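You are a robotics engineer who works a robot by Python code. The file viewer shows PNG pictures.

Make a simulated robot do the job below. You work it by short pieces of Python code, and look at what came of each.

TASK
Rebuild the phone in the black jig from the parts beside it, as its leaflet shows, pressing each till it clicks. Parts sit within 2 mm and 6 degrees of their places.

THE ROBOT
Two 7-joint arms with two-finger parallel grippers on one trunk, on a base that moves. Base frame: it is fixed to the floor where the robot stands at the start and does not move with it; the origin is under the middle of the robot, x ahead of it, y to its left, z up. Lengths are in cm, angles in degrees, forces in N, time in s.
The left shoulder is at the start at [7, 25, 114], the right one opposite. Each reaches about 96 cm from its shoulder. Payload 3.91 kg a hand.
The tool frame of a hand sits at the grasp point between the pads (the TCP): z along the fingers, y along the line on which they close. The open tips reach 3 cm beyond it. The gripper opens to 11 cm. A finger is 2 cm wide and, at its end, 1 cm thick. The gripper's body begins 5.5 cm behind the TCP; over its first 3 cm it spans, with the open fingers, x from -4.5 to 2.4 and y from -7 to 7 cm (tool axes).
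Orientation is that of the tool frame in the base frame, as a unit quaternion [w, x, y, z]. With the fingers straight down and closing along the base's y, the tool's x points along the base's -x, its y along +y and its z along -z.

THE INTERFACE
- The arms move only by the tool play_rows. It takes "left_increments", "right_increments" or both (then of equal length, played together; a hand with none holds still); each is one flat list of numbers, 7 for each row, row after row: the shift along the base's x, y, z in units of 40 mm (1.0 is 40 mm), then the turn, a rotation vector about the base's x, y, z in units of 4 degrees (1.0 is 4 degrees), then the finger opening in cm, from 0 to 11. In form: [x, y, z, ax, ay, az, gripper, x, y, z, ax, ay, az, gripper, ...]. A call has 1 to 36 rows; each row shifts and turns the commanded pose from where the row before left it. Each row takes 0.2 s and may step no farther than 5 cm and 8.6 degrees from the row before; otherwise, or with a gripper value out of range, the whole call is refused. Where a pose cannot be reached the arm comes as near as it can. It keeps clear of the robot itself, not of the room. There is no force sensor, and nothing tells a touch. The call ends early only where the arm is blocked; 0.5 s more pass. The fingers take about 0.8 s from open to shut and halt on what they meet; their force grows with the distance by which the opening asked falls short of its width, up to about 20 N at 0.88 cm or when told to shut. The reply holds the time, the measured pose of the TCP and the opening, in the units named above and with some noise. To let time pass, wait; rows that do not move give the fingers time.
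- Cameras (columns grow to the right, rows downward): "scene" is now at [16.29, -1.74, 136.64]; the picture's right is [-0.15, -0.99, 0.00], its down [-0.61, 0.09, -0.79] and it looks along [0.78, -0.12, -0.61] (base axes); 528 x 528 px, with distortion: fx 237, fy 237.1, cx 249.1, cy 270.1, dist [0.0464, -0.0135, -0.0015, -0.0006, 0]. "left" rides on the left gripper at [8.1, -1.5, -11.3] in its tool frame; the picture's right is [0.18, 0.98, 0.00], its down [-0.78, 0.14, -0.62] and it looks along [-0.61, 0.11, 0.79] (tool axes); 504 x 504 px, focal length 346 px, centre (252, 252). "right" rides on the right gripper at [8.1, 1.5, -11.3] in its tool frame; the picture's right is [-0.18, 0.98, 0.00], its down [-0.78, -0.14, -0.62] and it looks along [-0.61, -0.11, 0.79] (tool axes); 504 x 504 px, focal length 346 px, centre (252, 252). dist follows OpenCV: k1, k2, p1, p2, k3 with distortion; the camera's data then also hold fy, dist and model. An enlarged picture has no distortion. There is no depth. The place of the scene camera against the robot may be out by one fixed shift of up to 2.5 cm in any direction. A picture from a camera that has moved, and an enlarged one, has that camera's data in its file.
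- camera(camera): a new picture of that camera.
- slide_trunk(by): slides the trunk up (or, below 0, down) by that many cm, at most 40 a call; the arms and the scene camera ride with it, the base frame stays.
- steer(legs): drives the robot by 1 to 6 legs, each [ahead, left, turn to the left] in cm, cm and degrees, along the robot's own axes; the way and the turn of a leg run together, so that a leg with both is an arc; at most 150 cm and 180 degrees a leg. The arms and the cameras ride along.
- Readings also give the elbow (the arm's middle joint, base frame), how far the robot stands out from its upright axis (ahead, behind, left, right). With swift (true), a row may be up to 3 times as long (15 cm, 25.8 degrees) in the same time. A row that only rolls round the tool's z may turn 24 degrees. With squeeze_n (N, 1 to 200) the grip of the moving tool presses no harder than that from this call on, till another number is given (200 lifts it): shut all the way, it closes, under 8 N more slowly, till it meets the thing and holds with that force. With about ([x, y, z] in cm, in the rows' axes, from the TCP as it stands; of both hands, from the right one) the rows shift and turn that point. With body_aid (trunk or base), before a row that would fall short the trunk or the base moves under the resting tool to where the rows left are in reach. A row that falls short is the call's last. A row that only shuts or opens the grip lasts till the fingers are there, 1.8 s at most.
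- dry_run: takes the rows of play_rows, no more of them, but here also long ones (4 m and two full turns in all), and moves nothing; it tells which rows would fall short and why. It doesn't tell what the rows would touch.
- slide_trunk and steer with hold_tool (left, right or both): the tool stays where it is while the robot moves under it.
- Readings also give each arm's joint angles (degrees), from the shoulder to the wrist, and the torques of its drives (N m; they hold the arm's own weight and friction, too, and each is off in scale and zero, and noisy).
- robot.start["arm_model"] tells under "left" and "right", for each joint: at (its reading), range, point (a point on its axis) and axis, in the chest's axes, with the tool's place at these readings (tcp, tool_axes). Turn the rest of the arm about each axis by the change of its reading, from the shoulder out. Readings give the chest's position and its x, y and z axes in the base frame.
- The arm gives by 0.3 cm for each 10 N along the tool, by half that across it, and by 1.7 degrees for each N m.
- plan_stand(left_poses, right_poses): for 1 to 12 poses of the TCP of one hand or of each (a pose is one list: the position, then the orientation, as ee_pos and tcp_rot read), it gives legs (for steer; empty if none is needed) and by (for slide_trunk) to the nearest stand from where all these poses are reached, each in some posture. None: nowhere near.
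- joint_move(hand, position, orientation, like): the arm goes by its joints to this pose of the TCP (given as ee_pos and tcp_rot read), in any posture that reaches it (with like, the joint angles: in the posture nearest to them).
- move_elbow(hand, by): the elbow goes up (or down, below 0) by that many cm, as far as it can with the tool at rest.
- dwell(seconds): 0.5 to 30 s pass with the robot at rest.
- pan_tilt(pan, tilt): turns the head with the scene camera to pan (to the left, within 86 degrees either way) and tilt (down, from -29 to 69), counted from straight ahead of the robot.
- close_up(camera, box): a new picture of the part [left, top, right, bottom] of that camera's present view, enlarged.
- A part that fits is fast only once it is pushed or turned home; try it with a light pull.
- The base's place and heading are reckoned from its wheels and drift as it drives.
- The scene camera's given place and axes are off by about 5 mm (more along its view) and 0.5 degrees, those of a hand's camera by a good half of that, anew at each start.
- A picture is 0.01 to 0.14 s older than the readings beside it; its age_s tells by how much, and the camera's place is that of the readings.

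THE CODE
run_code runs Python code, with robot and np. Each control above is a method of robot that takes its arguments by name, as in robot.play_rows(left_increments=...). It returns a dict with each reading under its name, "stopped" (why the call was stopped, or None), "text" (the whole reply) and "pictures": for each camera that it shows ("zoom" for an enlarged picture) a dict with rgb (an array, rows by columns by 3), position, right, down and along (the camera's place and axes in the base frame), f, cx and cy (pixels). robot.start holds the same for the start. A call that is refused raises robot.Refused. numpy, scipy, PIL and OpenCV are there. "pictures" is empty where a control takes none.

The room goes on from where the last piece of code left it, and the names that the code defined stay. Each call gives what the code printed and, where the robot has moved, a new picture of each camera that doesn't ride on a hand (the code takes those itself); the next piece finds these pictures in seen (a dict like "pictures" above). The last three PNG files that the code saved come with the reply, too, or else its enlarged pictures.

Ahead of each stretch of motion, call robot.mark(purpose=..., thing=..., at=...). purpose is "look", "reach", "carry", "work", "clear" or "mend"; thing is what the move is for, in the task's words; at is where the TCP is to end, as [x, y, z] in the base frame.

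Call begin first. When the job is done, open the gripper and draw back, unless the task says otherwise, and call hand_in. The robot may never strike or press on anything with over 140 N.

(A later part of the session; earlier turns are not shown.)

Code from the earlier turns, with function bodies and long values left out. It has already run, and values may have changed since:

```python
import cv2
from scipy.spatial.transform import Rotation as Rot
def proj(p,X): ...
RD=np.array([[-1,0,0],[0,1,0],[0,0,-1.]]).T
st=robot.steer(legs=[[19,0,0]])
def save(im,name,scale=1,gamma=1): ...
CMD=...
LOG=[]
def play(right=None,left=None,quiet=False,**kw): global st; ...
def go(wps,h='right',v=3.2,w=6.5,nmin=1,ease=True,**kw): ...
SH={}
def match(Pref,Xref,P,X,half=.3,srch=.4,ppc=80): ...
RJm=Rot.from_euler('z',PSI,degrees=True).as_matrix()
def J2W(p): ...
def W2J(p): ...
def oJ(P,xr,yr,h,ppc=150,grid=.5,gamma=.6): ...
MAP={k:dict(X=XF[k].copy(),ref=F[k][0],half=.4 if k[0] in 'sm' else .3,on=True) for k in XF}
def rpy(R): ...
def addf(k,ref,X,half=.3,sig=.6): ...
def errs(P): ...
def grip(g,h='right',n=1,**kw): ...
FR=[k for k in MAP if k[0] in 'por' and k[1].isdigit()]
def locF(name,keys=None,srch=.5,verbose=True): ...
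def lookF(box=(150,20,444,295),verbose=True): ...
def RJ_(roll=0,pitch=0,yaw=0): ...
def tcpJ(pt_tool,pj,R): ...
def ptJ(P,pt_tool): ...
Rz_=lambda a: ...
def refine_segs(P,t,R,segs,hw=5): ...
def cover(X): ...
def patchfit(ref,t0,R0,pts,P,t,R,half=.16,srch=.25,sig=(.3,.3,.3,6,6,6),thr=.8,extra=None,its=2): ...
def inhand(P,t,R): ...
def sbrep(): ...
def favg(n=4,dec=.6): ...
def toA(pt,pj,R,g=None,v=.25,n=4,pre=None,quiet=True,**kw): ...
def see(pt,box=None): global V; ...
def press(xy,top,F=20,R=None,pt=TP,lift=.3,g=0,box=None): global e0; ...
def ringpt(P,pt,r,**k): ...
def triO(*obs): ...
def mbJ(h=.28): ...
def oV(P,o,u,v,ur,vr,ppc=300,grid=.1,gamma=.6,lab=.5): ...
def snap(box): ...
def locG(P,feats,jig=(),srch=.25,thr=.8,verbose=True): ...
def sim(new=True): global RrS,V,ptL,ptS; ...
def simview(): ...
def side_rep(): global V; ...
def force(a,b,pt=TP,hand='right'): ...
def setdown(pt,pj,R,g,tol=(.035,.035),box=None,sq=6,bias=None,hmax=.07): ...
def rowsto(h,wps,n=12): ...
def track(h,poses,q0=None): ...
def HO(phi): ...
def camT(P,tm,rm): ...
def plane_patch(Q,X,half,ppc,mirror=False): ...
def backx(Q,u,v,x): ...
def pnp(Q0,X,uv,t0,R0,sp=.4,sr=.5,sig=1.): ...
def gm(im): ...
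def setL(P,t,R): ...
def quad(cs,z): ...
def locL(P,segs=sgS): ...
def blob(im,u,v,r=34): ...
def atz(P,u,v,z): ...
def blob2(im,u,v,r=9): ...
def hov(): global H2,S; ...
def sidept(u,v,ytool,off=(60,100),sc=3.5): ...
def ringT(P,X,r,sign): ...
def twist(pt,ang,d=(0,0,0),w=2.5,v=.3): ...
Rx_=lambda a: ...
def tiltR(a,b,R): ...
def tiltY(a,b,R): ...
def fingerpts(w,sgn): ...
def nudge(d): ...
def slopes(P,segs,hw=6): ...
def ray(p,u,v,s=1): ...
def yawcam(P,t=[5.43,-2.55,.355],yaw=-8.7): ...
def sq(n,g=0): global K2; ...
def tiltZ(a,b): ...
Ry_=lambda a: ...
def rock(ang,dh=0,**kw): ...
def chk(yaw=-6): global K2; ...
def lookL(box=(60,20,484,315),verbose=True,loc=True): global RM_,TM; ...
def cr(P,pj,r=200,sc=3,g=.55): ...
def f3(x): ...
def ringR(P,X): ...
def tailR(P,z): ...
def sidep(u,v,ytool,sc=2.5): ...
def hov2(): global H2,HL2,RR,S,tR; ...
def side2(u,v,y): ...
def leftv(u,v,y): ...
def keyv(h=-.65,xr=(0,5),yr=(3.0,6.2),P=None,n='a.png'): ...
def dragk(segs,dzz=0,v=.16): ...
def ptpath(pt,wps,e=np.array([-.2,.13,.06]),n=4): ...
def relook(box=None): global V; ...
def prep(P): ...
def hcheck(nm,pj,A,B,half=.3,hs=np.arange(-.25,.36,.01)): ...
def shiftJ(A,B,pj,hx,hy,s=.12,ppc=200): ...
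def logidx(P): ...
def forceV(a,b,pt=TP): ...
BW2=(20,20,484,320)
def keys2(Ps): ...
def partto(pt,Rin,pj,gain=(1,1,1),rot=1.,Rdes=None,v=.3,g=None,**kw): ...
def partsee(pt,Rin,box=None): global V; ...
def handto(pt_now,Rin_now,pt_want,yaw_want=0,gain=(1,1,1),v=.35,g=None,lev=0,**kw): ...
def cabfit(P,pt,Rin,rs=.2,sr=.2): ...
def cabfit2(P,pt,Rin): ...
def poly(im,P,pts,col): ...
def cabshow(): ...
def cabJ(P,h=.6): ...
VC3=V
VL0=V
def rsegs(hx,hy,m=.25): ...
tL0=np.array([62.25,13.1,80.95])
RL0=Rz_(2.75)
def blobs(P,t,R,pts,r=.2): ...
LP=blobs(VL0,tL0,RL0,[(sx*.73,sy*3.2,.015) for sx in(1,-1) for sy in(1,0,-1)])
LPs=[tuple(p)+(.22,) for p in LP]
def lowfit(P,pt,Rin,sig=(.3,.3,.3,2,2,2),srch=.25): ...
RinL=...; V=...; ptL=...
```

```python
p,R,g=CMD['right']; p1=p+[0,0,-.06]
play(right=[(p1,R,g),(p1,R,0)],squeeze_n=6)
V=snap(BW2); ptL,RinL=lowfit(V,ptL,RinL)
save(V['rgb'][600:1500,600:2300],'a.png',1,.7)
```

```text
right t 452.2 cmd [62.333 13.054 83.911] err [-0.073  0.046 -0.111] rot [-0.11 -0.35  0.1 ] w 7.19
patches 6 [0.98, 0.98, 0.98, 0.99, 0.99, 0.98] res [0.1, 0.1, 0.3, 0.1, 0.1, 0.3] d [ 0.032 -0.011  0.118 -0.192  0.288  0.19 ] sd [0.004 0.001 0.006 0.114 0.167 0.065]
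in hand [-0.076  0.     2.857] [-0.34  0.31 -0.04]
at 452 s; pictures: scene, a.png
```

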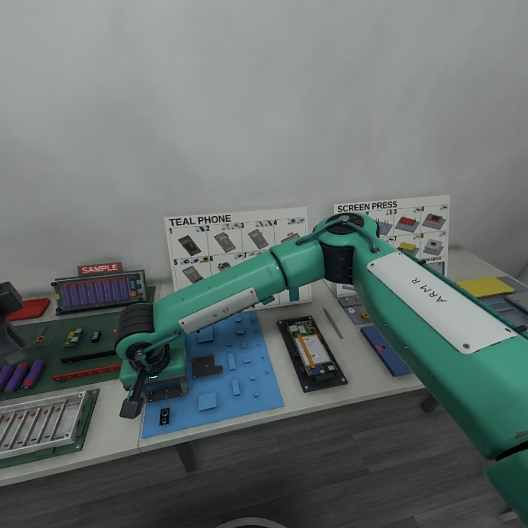

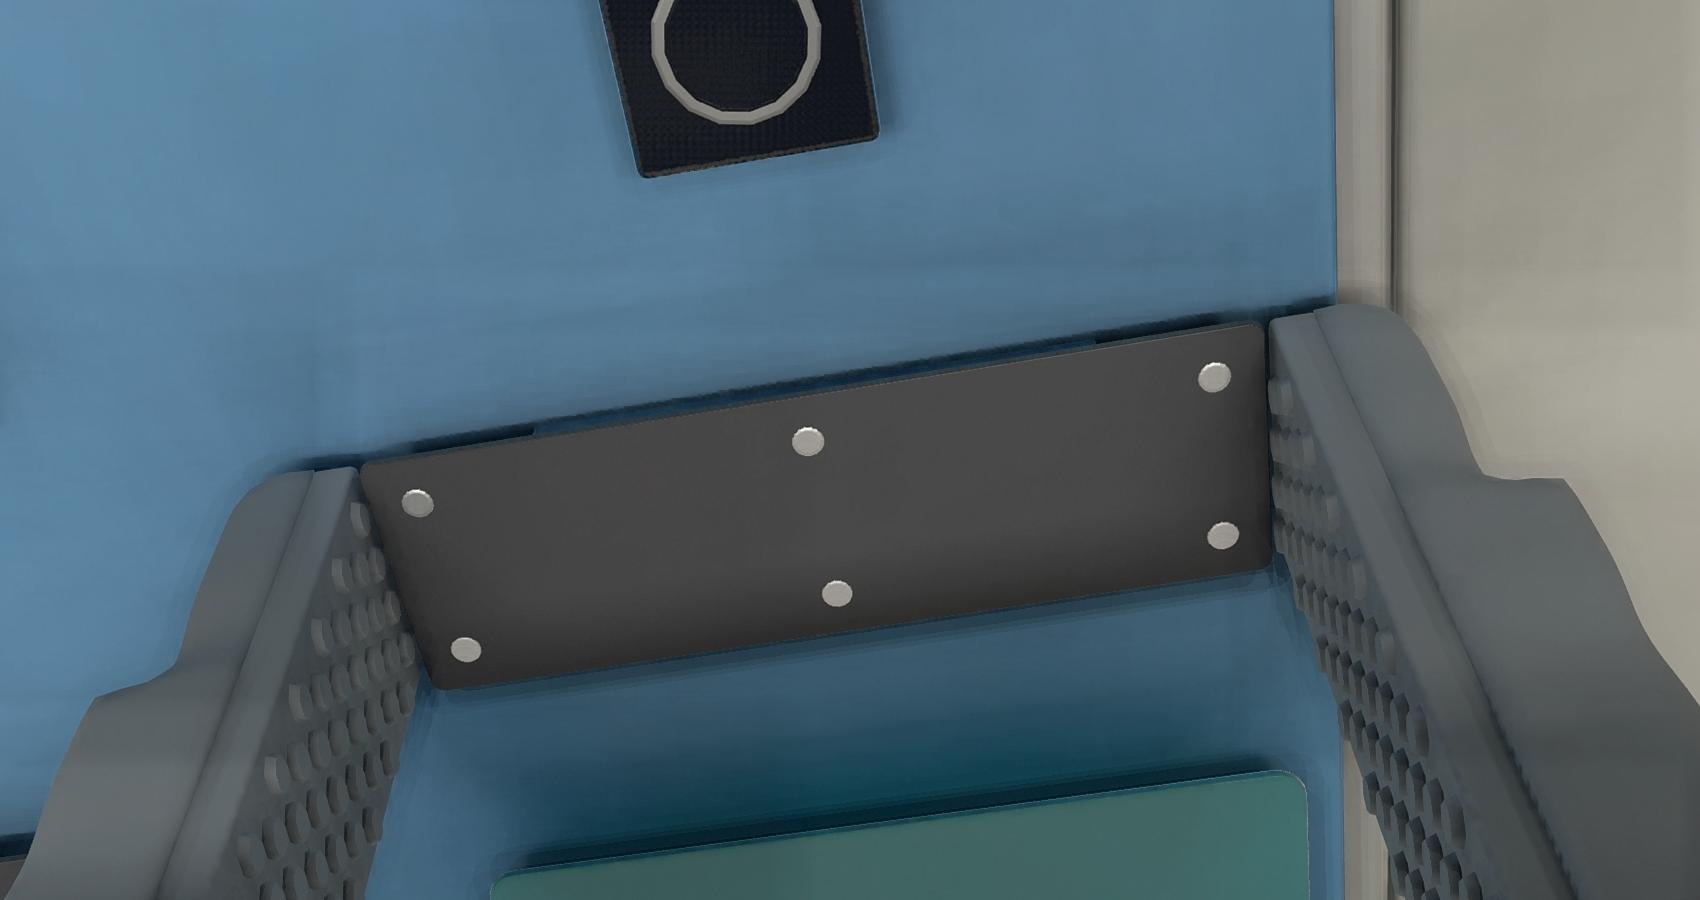

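```python
for k in('g1','g2','g3','g4','k10','k11','r12','r13','n7','n8'): MAP[k]['on']=False
for k,(x,y,h,hf) in dict(t1=(1.65,2.4,.42,.25),t5=(-2.9,2.4,.42,.22),u4=(-2.9,.6,.42,.28),t9=(-.3,2.4,.42,.2),t10=(-3.55,-.4,.42,.25),t11=(-.3,.6,.42,.25),t12=(1.6,.5,.42,.35),t13=(2.5,2.95,.42,.22),
        w1=(-5.22,3.12,.42,.18),w2=(-5.22,-2.98,.42,.18),w3=(.5,3.75,.55,.18),w4=(-5.68,1.63,.465,.3)).items():
    addf(k,'v265',J2W((x,y,h)),hf)
    if k not in FR: FR.append(k)
tgtL=np.array([-6.66,0.])
R=RJ_(0,0,0)@np.eye(3); R=RJm@(RD@RinL).T@RD; print(rpy(RJm.T@R))
p=J2W(tcpJ(ptL,[tgtL[0],tgtL[1],1.5],R))-np.array([-.09,.02,.03]); p0=CMD['right'][0].copy()
robot.mark(purpose='carry',thing='lower black cover',at=[float(x) for x in J2W(tcpJ(ptL,[tgtL[0],tgtL[1],.84],R))])
go([(p0+[0,0,1.0],None,None)],v=.5,quiet=True)
V=snap(BW2); ptL,RinL=lowfit(V,ptL,RinL)
if abs(ptL[2]-2.857)<.08 and st['right_width']>7:
    p0=CMD['right'][0].copy()
    go([(p0+(p-p0)*.1+[0,0,1.9],None,None),(p0+(p-p0)*.9+[0,0,1.3],R,None),(p,R,None)],v=2.8)
    V=lookF(BW2); ptL,RinL=lowfit(V,ptL,RinL); print(ptJ(V,ptL),Rot.from_matrix(RJm.T@V['T'][1]@RinL).as_euler('xyz',degrees=True))
save(V['rgb'],'a.png',.65,.7)
```

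```text
[ 0.34 -0.31  0.04]
patches 6 [0.98, 0.98, 0.98, 0.98, 0.99, 0.98] res [0.1, 0.2, 0.3, 0.1, 0.1, 0.3] d [-0.001  0.     0.001  0.008  0.037  0.006] sd [0.004 0.001 0.006 0.115 0.171 0.065]
in hand [-0.075  0.001  2.856] [-0.33  0.35 -0.03]
right t 456.8 cmd [ 62.236 -22.721  86.106] err [-0.126 -0.049 -0.026] rot [ 0.22 -0.03  0.07] w 7.15
v271 frame: n 11 res 0.9 J [-6.832 -0.099  4.264] rpy [ 1.11 -0.19  0.5 ] d prior [-0.04 -0.02 -0.04  0.54  0.19  0.39]
patches 6 [0.97, 0.98, 0.98, 0.97, 0.99, 0.98] res [0.1, 0.2, 0.0, 0.2, 0.1, 0.1] d [ 0.003  0.002 -0.004 -0.02  -0.014  0.003] sd [0.004 0.001 0.006 0.112 0.157 0.064]
in hand [-0.078  0.002  2.86 ] [-0.36  0.34 -0.03]
[-6.744 -0.041  1.405] [0.754 0.144 0.473]
at 457 s; pictures: scene, a.png
```

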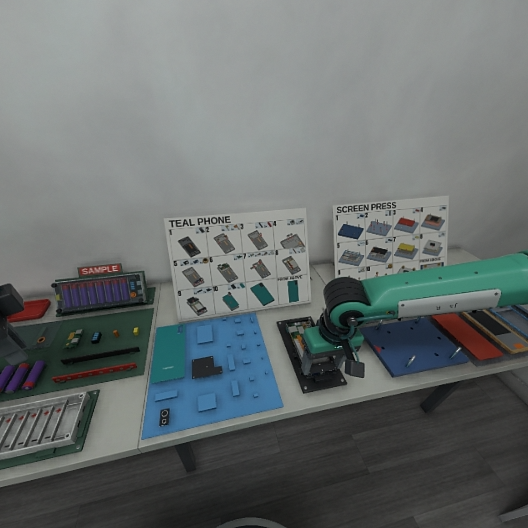

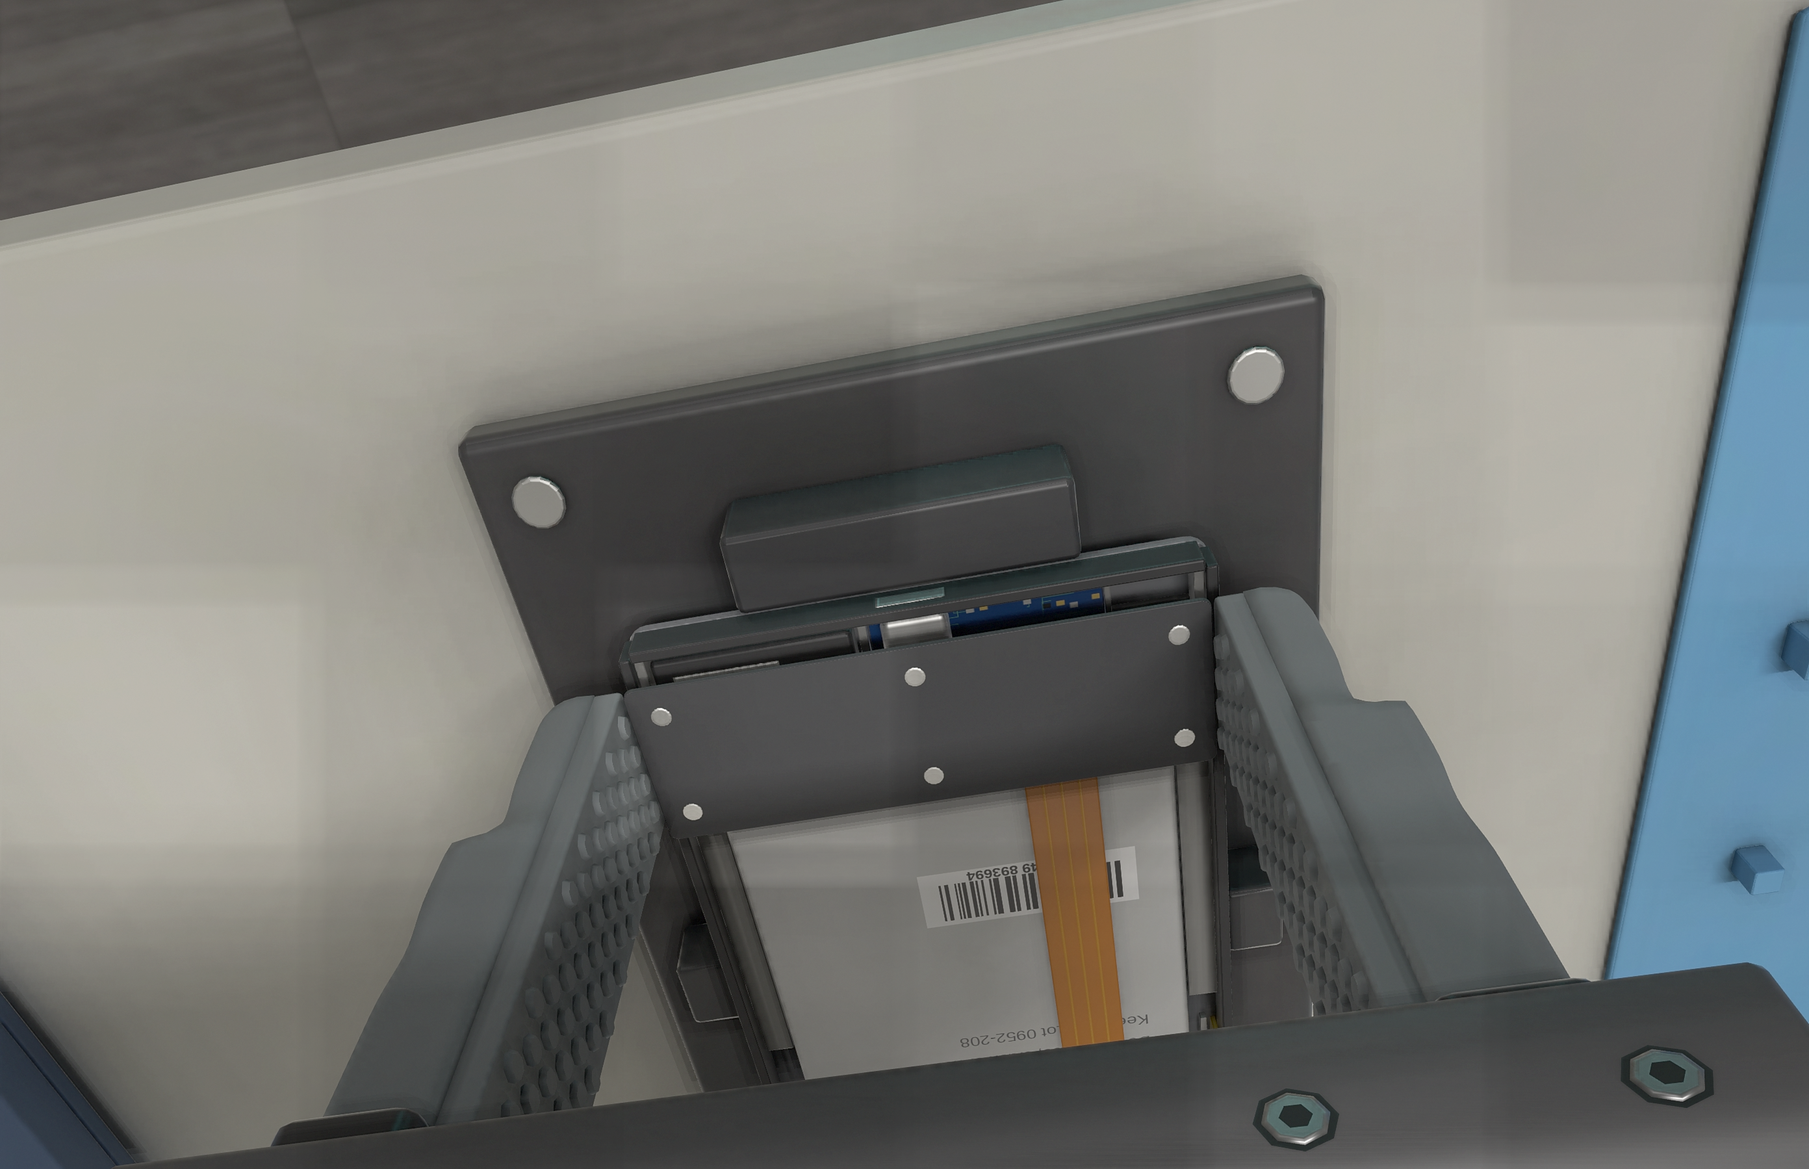

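```python
VL1=V
a=oJ(V,(-8.5,-7.2),(-4.2,4.2),.565,220,.25,.5); b=oJ(VC3,(-8.5,-7.2),(-4.2,4.2),.565,220,.25,.5); c=oJ(V,(-4.6,-2.6),(-4.2,4.2),.565,220,.25,.5); d=oJ(VC3,(-4.6,-2.6),(-4.2,4.2),.565,220,.25,.5)
save(np.vstack([c,a,d,b]),'a.png')
```

```text
at 457 s; pictures: a.png
```

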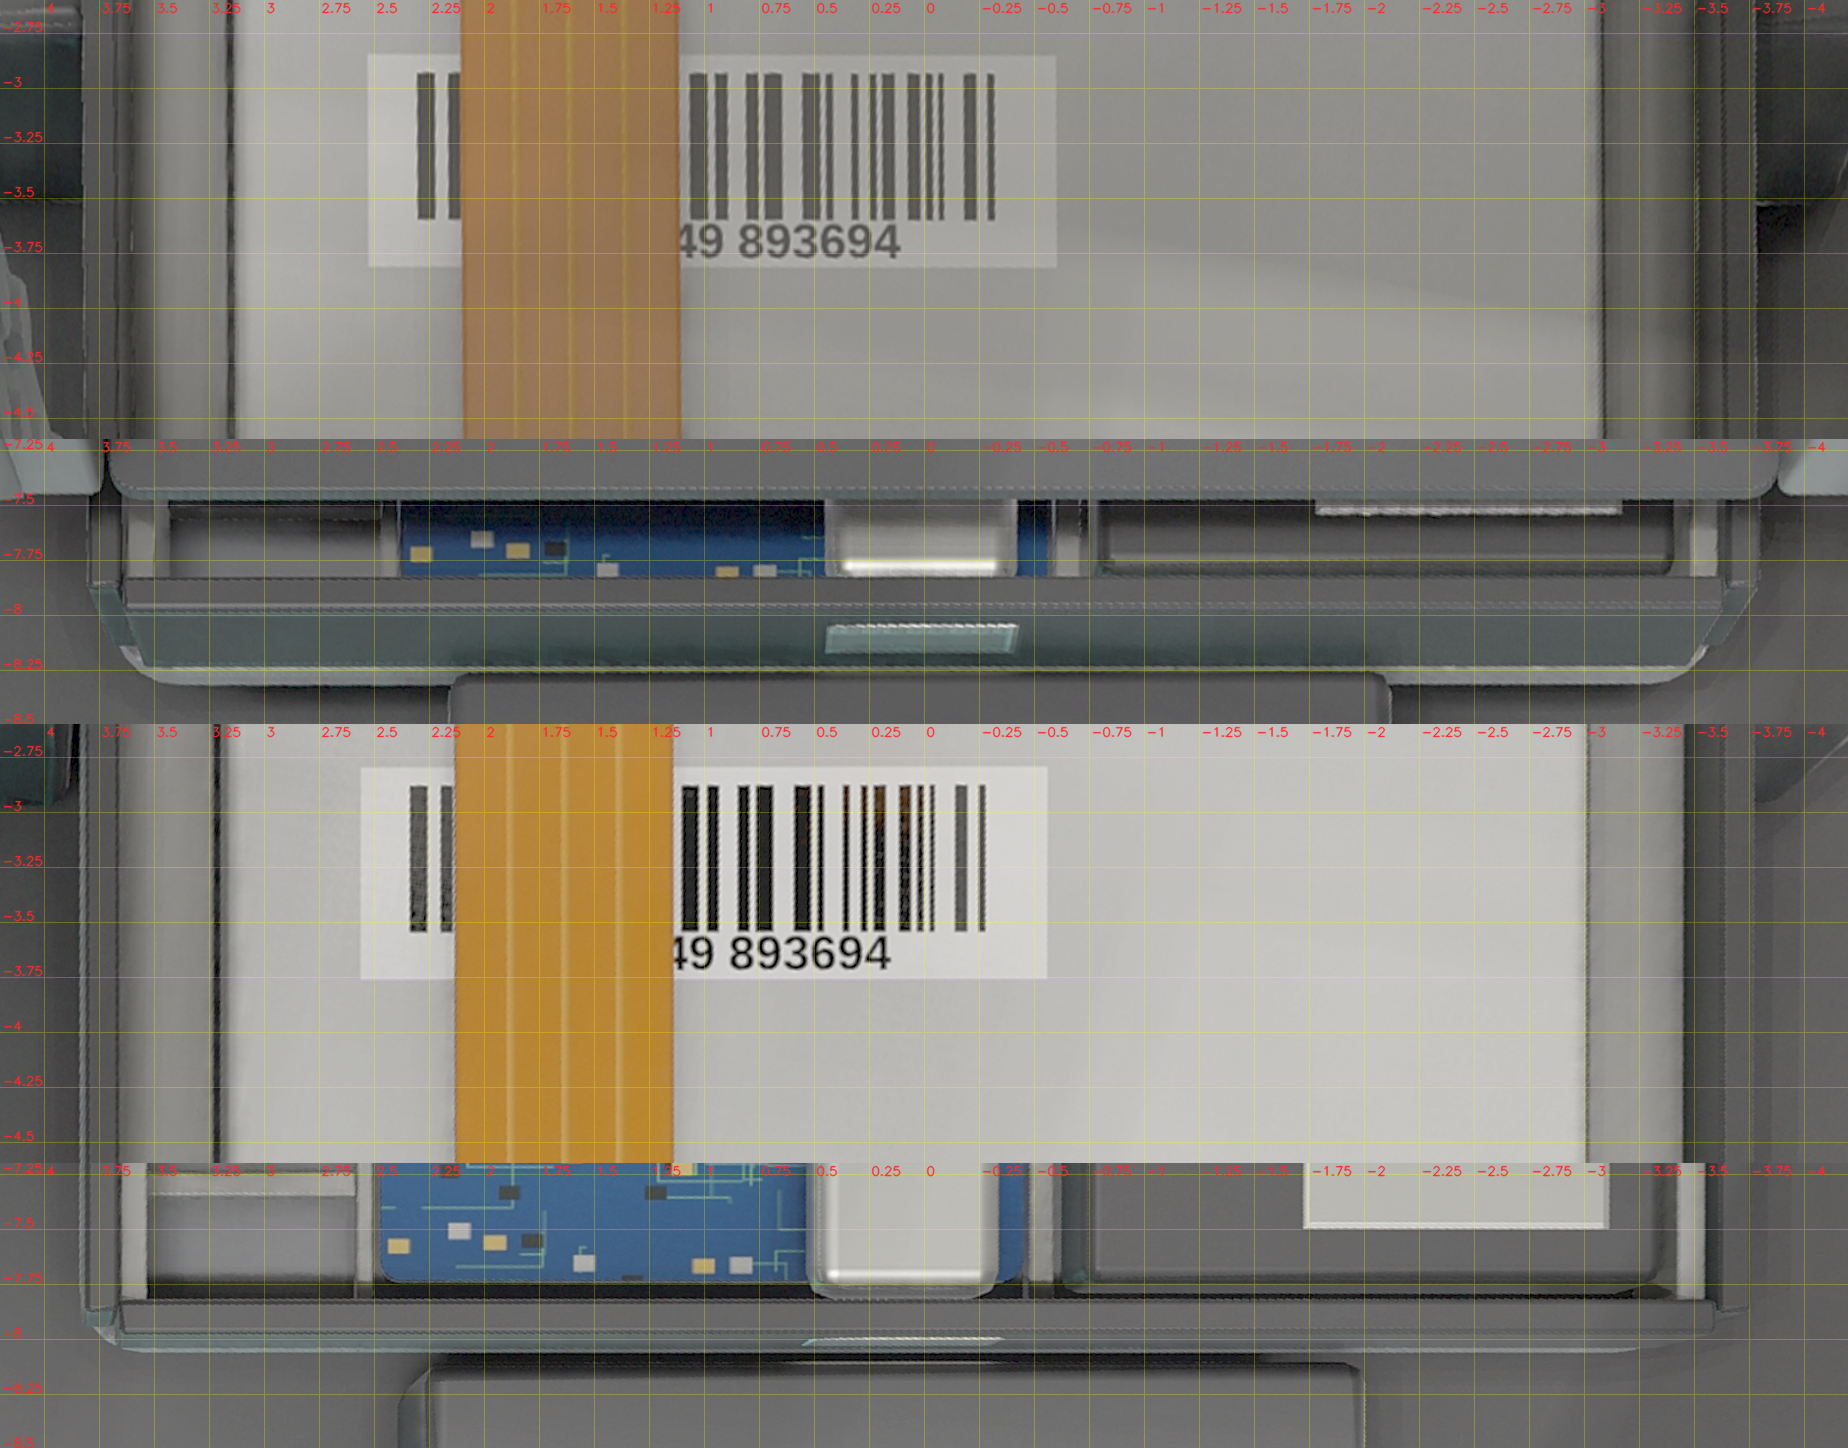

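```python
for k,(x,y,h,hf) in dict(x1=(-7.95,3.68,.55,.14),x2=(-7.95,-3.64,.55,.14)).items():
    addf(k,VL1['name'],J2W((x,y,h)),hf); FR.append(k)
for k,s in (('x3','s3'),('x4','s4')):
    c=blobs(V,MAP[s]['X'],np.eye(3),[(0,0,0)],r=.55)[0]; print(s,c); addf(k,VL1['name'],MAP[s]['X']+c,.45); FR.append(k)
tgtL=np.array([-6.65,.02])
partto(ptL,RinL,(tgtL[0],tgtL[1],.92),rot=.7,v=.3)
q,a=partsee(ptL,RinL); print('tips',ptJ(V,[0,3.7,3.115]),ptJ(V,[0,-3.7,3.115]))
def corners(pt,Rin,hx,hy):
    tt,RT=V['T']; return np.array([W2J(tt+RT@(pt+Rin@np.array([sx*hx,sy*hy,0]))) for sx,sy in((1,1),(1,-1),(-1,-1),(-1,1))])
print(corners(ptL,RinL,1.1225,3.595))
save(V['rgb'][600:1650,600:2300],'a.png',1,.6)
```

```text
s3 [-0.097  0.017  0.   ]
s4 [ 0.094 -0.045  0.   ]
t 457.8 [-6.624 -0.037  1.009] [ 0.35 -0.08  0.1 ] e [-0.143 -0.127  0.027]
tips [-6.709  3.663  0.799] [-6.692 -3.736  0.708]
[[-5.507  3.56   1.033]
 [-5.495 -3.63   0.989]
 [-7.74  -3.634  0.986]
 [-7.752  3.556  1.029]]
at 458 s; pictures: scene, a.png
```

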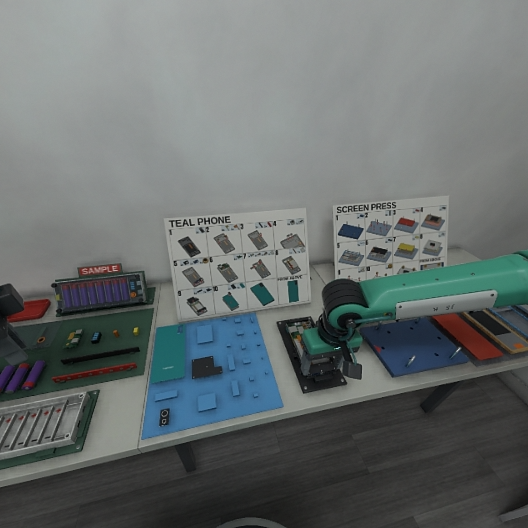

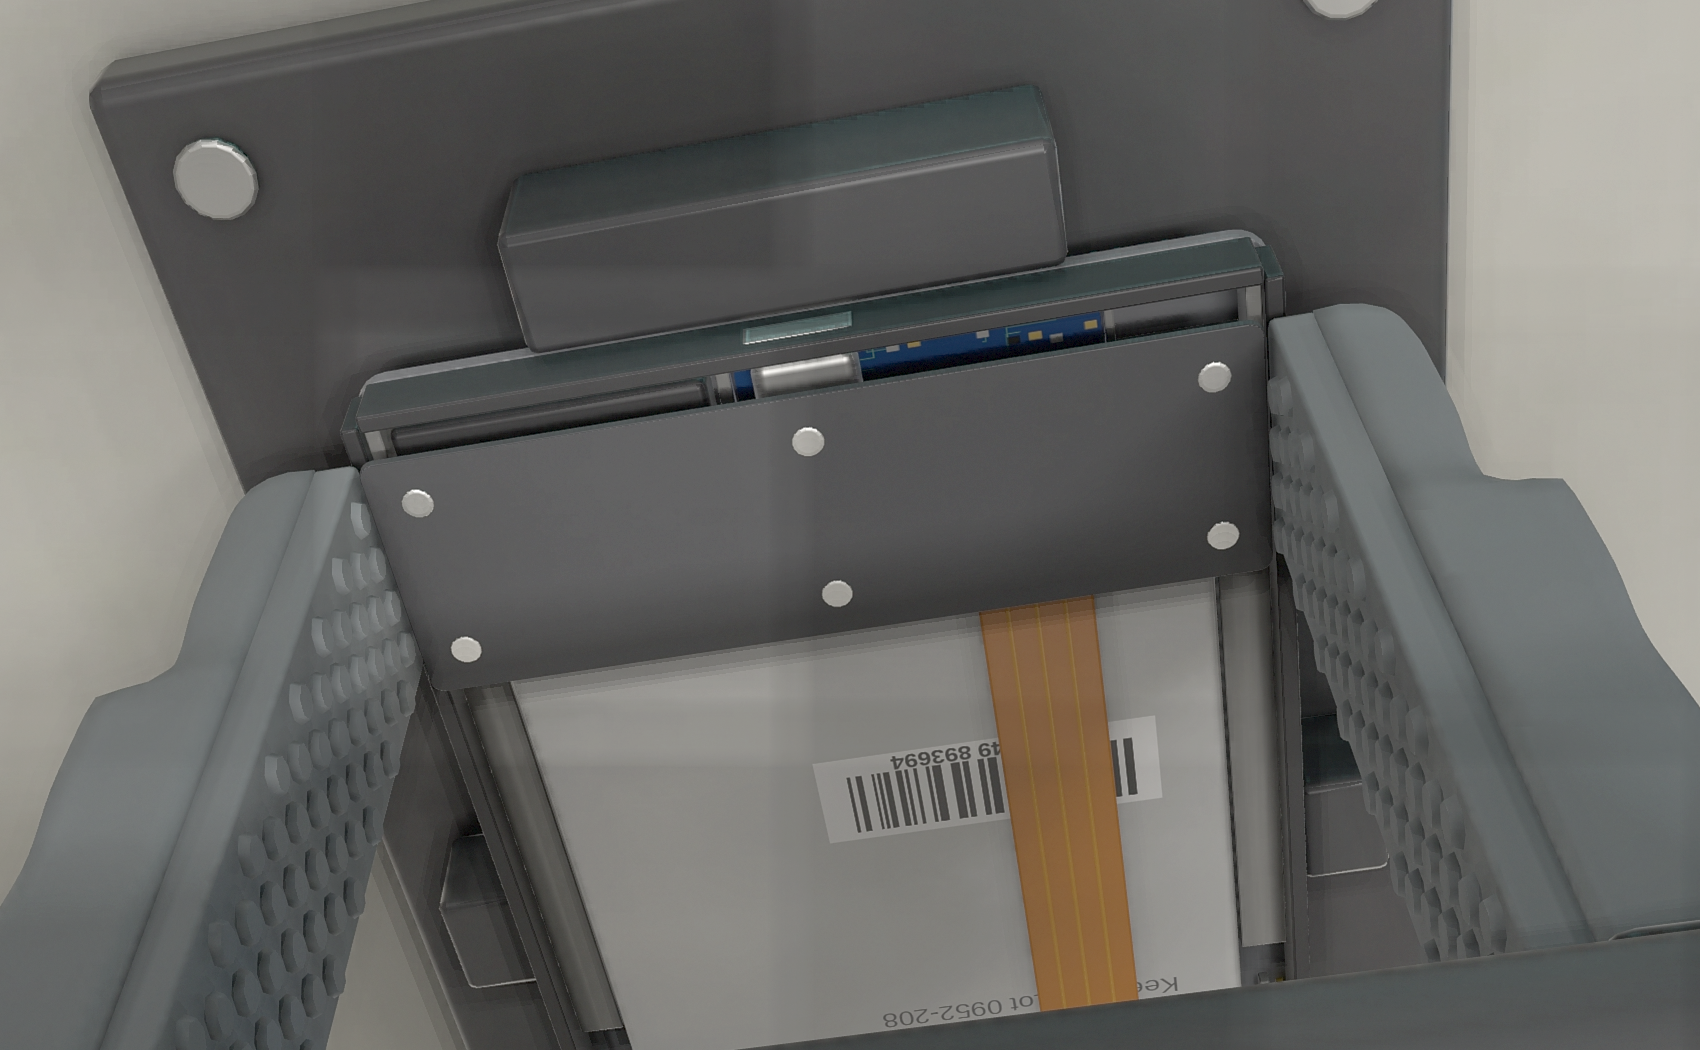

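```python
partto(ptL,RinL,(tgtL[0],tgtL[1],.83),Rdes=RJm@Rx_(-.2),rot=.7,v=.3)
q,a=partsee(ptL,RinL); print('tips',ptJ(V,[0,3.7,3.115]),ptJ(V,[0,-3.7,3.115]))
C=corners(ptL,RinL,1.1225,3.595); print(C)
save(V['rgb'][600:1650,600:2300],'a.png',1,.6)
```

```text
t 458.3 [-6.631  0.02   0.891] [-0.14  0.02  0.08] e [-0.122 -0.121  0.088]
tips [-6.715  3.719  0.649] [-6.701 -3.681  0.621]
[[-5.513  3.617  0.881]
 [-5.503 -3.573  0.899]
 [-7.748 -3.576  0.9  ]
 [-7.758  3.614  0.882]]
at 458 s; pictures: scene, a.png
```

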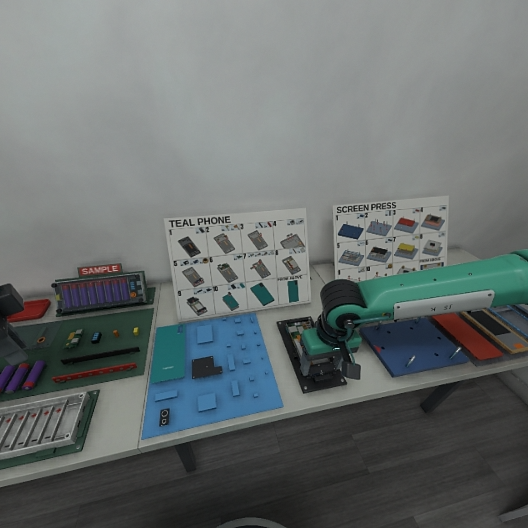

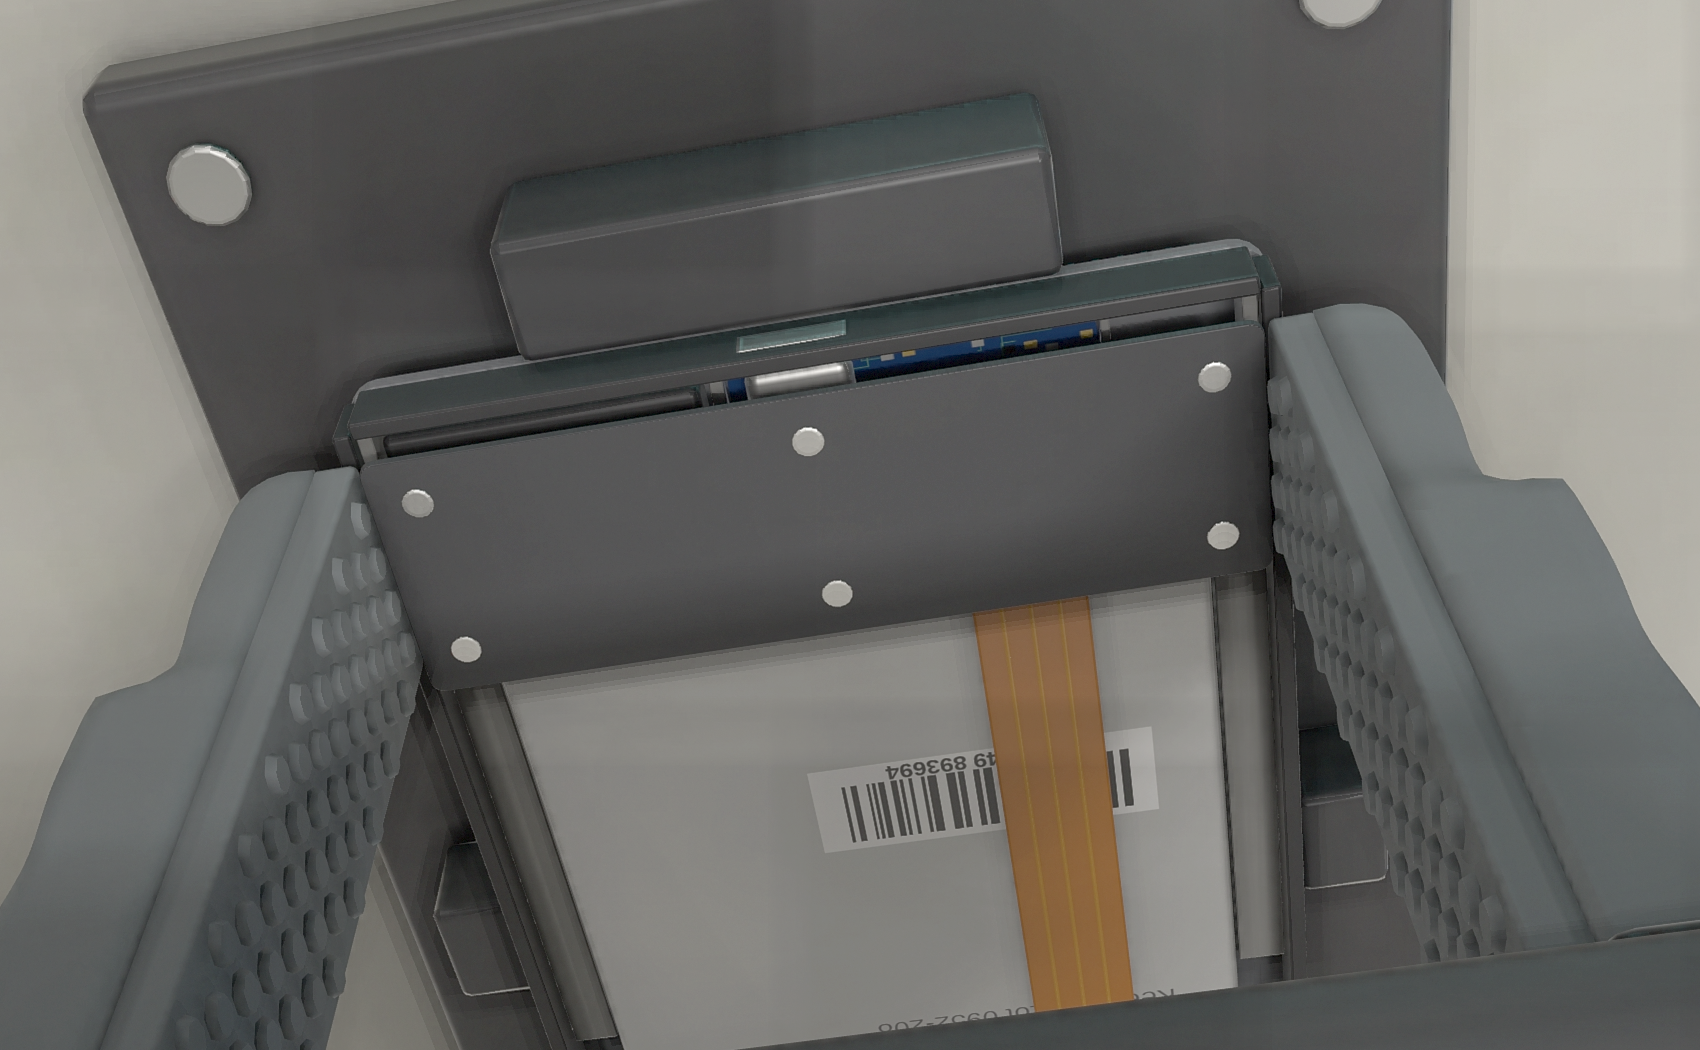

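```python
robot.mark(purpose='clear',thing='lower black cover',at=[float(x) for x in CMD['right'][0]+[0,0,.5]])
grip(7.6,squeeze_n=6)
V=lookF(BW2)
def lowJ(P,h=.66,c=(-6.64,.02)):
    t1,R1=patchfit(VL0,tL0,RL0,LPs,P,J2W((c[0],c[1],h)),RJm,srch=.25,sig=(.3,.3,.3,2,2,2),thr=.7)
    print('cover',W2J(t1),Rot.from_matrix(RJm.T@R1).as_euler('xyz',degrees=True).round(2)); print(np.array([W2J(t1+R1@np.array([sx*1.1225,sy*3.595,0])) for sx,sy in((1,1),(1,-1),(-1,-1),(-1,1))])); return t1,R1
t1,R1=lowJ(V); VL2=V
save(V['rgb'][600:1650,600:2300],'a.png',1,.6)
```

```text
right t 458.9 cmd [ 62.293 -22.554  85.441] err [-0.203 -0.106  0.059] rot [ 0.1  -0.19 -0.11] w 7.54
v274 frame: n 10 res 1.2 J [-6.731 -0.05   3.743] rpy [ 1.17 -0.33  0.33] d prior [ 0.08 -0.07  0.02  1.62  0.31  0.81]
patches 6 [0.98, 0.98, 0.99, 0.98, 0.99, 0.98] res [0.0, 0.1, 0.2, 0.1, 0.1, 0.2] d [-0.083 -0.027  0.065  1.53   0.077  0.706] sd [0.004 0.001 0.007 0.117 0.161 0.066]
cover [-6.724 -0.003  0.725] [ 1.53 -0.01  0.71]
[[-5.646  3.604  0.821]
 [-5.558 -3.583  0.629]
 [-7.802 -3.61   0.629]
 [-7.891  3.576  0.821]]
at 459 s; pictures: scene, a.png
```

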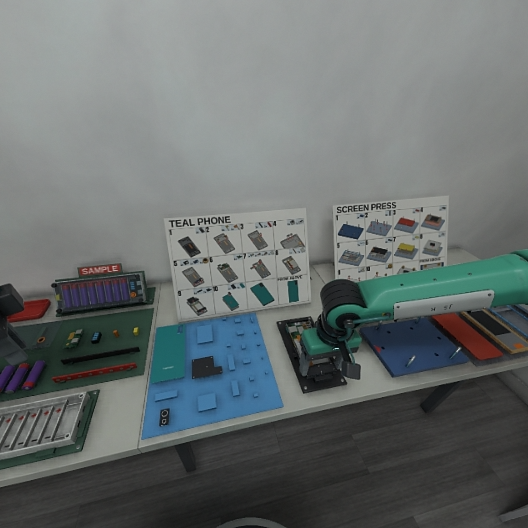

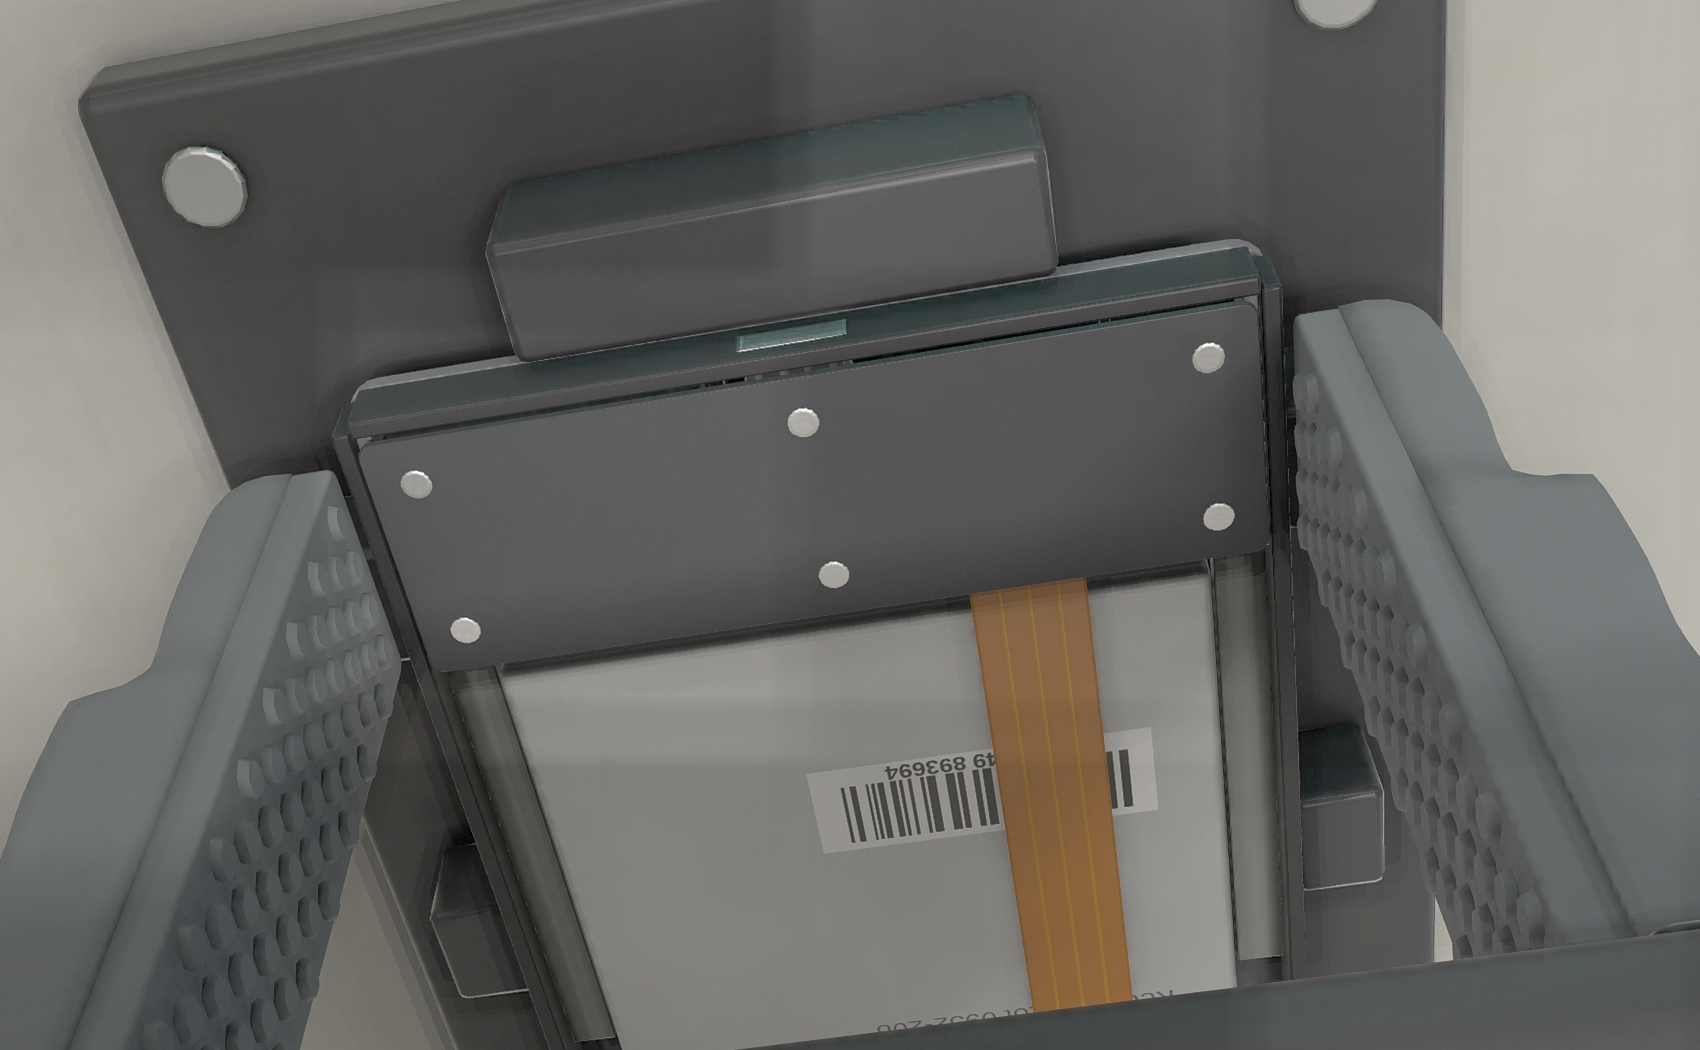

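```python
MAP['x3']['on']=MAP['x4']['on']=False
def locdbg(P):
    for k in FR:
        m=MAP[k]
        if not m['on']: continue
        Y,sc=match(SH[m['ref']],m['X'],P,m['X'],half=m['half'],srch=.1)
        if Y is not None and sc>.7: print(k,W2J(m['X']),round(sc,2),(RJm.T@(Y-m['X'])).round(3))
V['prior']=SH['v273']['T']; locF(V['name']); locdbg(V); t1,R1=lowJ(V)
a=oJ(V,(-8.3,-5),(-4.2,4.2),.565,220,.25,.5); b=oJ(V,(-8.3,-5),(-4.2,4.2),.66,220,.25,.5)
save(np.vstack([a,b]),'a.png')
```

```text
v274 frame: n 9 res 0.6 J [-6.709 -0.009  3.74 ] rpy [ 0.48 -0.18  0.3 ] d prior [ 0.02 -0.02 -0.01  0.26  0.15  0.2 ]
n3 [-7.87  3.62  0.55] 0.73 [-0.001  0.005  0.   ]
n4 [-7.87 -3.6   0.55] 0.72 [-0.007  0.004  0.   ]
y6 [-0.5  -3.3   0.22] 0.85 [-0.006 -0.032  0.   ]
t5 [-2.9   2.4   0.42] 0.97 [0.012 0.01  0.   ]
t6 [-2.9  -0.3   0.42] 0.88 [-0.013  0.005  0.   ]
t7 [-3.6   0.75  0.42] 0.97 [-0.002  0.001  0.   ]
u4 [-2.9   0.6   0.42] 0.99 [-0.001  0.001  0.   ]
t10 [-3.55 -0.4   0.42] 0.98 [-0.002 -0.005  0.   ]
w2 [-5.22 -2.98  0.42] 0.94 [ 0.053 -0.044  0.   ]
x1 [-7.95  3.68  0.55] 0.96 [-0.001 -0.002  0.   ]
x2 [-7.95 -3.64  0.55] 0.94 [0.002 0.003 0.   ]
patches 6 [0.98, 0.98, 0.98, 0.98, 0.98, 0.98] res [0.0, 0.1, 0.2, 0.1, 0.1, 0.2] d [-0.069 -0.022  0.062  0.841  0.186  0.673] sd [0.004 0.001 0.007 0.117 0.161 0.065]
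cover [-6.71   0.001  0.722] [0.85 0.14 0.67]
[[-5.63   3.609  0.773]
 [-5.546 -3.58   0.666]
 [-7.791 -3.606  0.672]
 [-7.875  3.582  0.778]]
at 459 s; pictures: a.png
```

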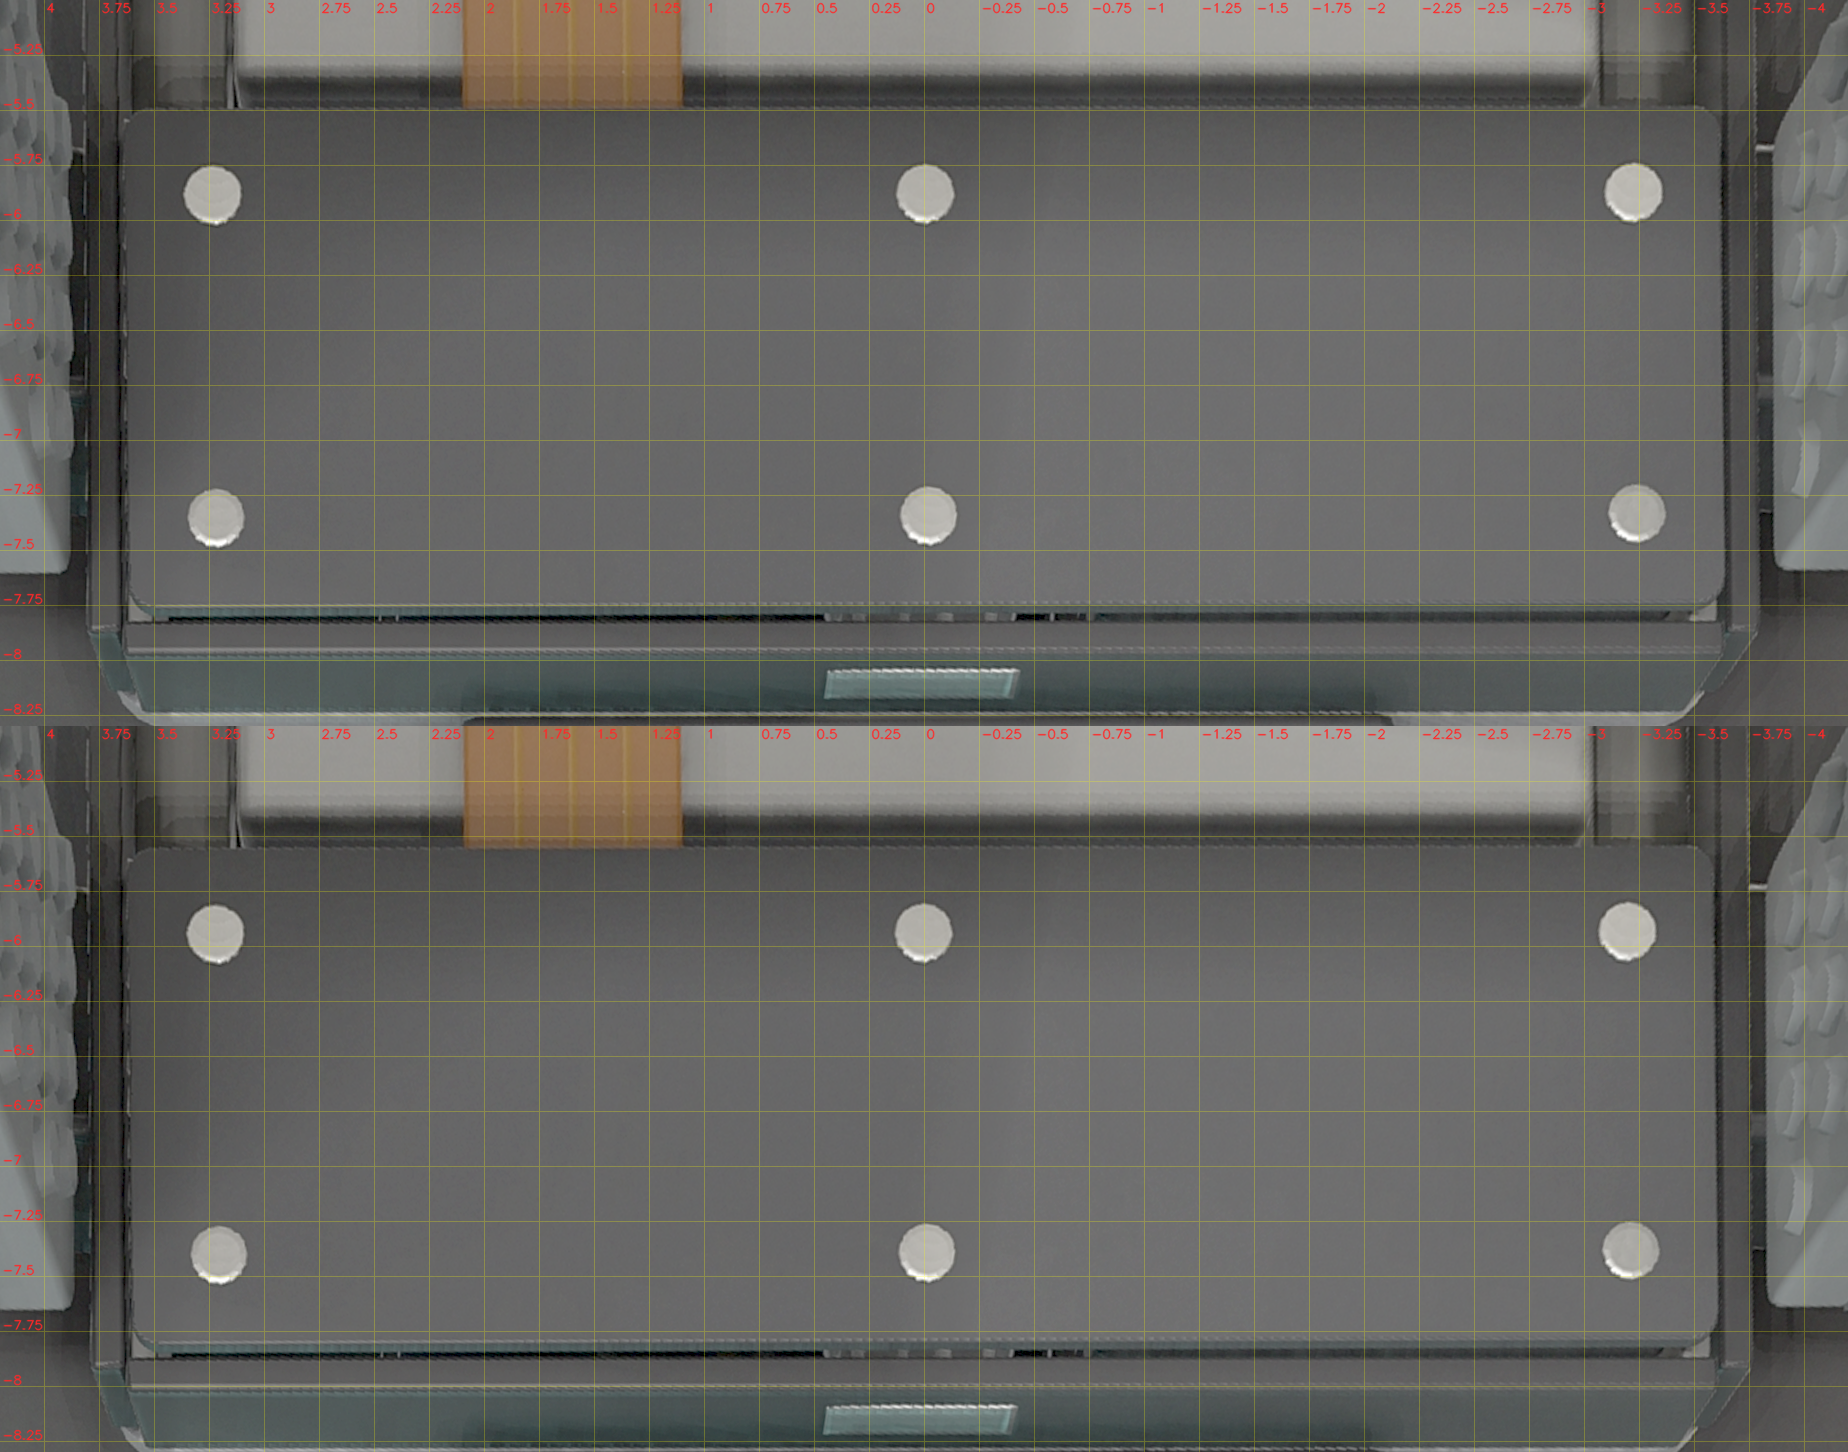

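```python
MAP['w2']['on']=MAP['w1']['on']=MAP['w4']['on']=False
robot.mark(purpose='work',thing='lower black cover',at=[float(x) for x in J2W((-6.65,0,3.65))])
e,Re=favg(); print(e); e0=e[2]-.04
p0=CMD['right'][0].copy(); R=CMD['right'][1]
up=p0+[.03,.01,.62]
go([(p0+[0,0,.5],None,7.6),(up,None,7.6)],v=.6,quiet=True); grip(0,squeeze_n=20,quiet=True); i0=len(LOG)-1
V=lookF(BW2); VL3=V; print('tip',ptJ(V,[0,0,3.115]),'e',errs(V)[0]); print([shiftJ(VL2,VL3,(x,y,.675),.22,.22) for x in(-5.95,-7.4) for y in(3.2,-3.2)])
save(V['rgb'][600:1650,600:2300],'a.png',1,.6)
```

```text
[-0.122 -0.124  0.059]
v275 frame: n 4 res 0.2 J [-6.711  0.052  4.374] rpy [-0.13 -0.12  0.09] d prior [-0.05 -0.13 -0.05  0.44  0.23  0.44]
tip [-6.704  0.044  1.259] e [-0.14  -0.086  0.093]
[(np.float64(-0.008), np.float64(-0.003), 0.98), (np.float64(-0.003), np.float64(-0.004), 1.0), (np.float64(-0.003), np.float64(0.003), 0.99), (np.float64(-0.005), np.float64(0.001), 0.99)]
at 461 s; pictures: scene, a.png
```

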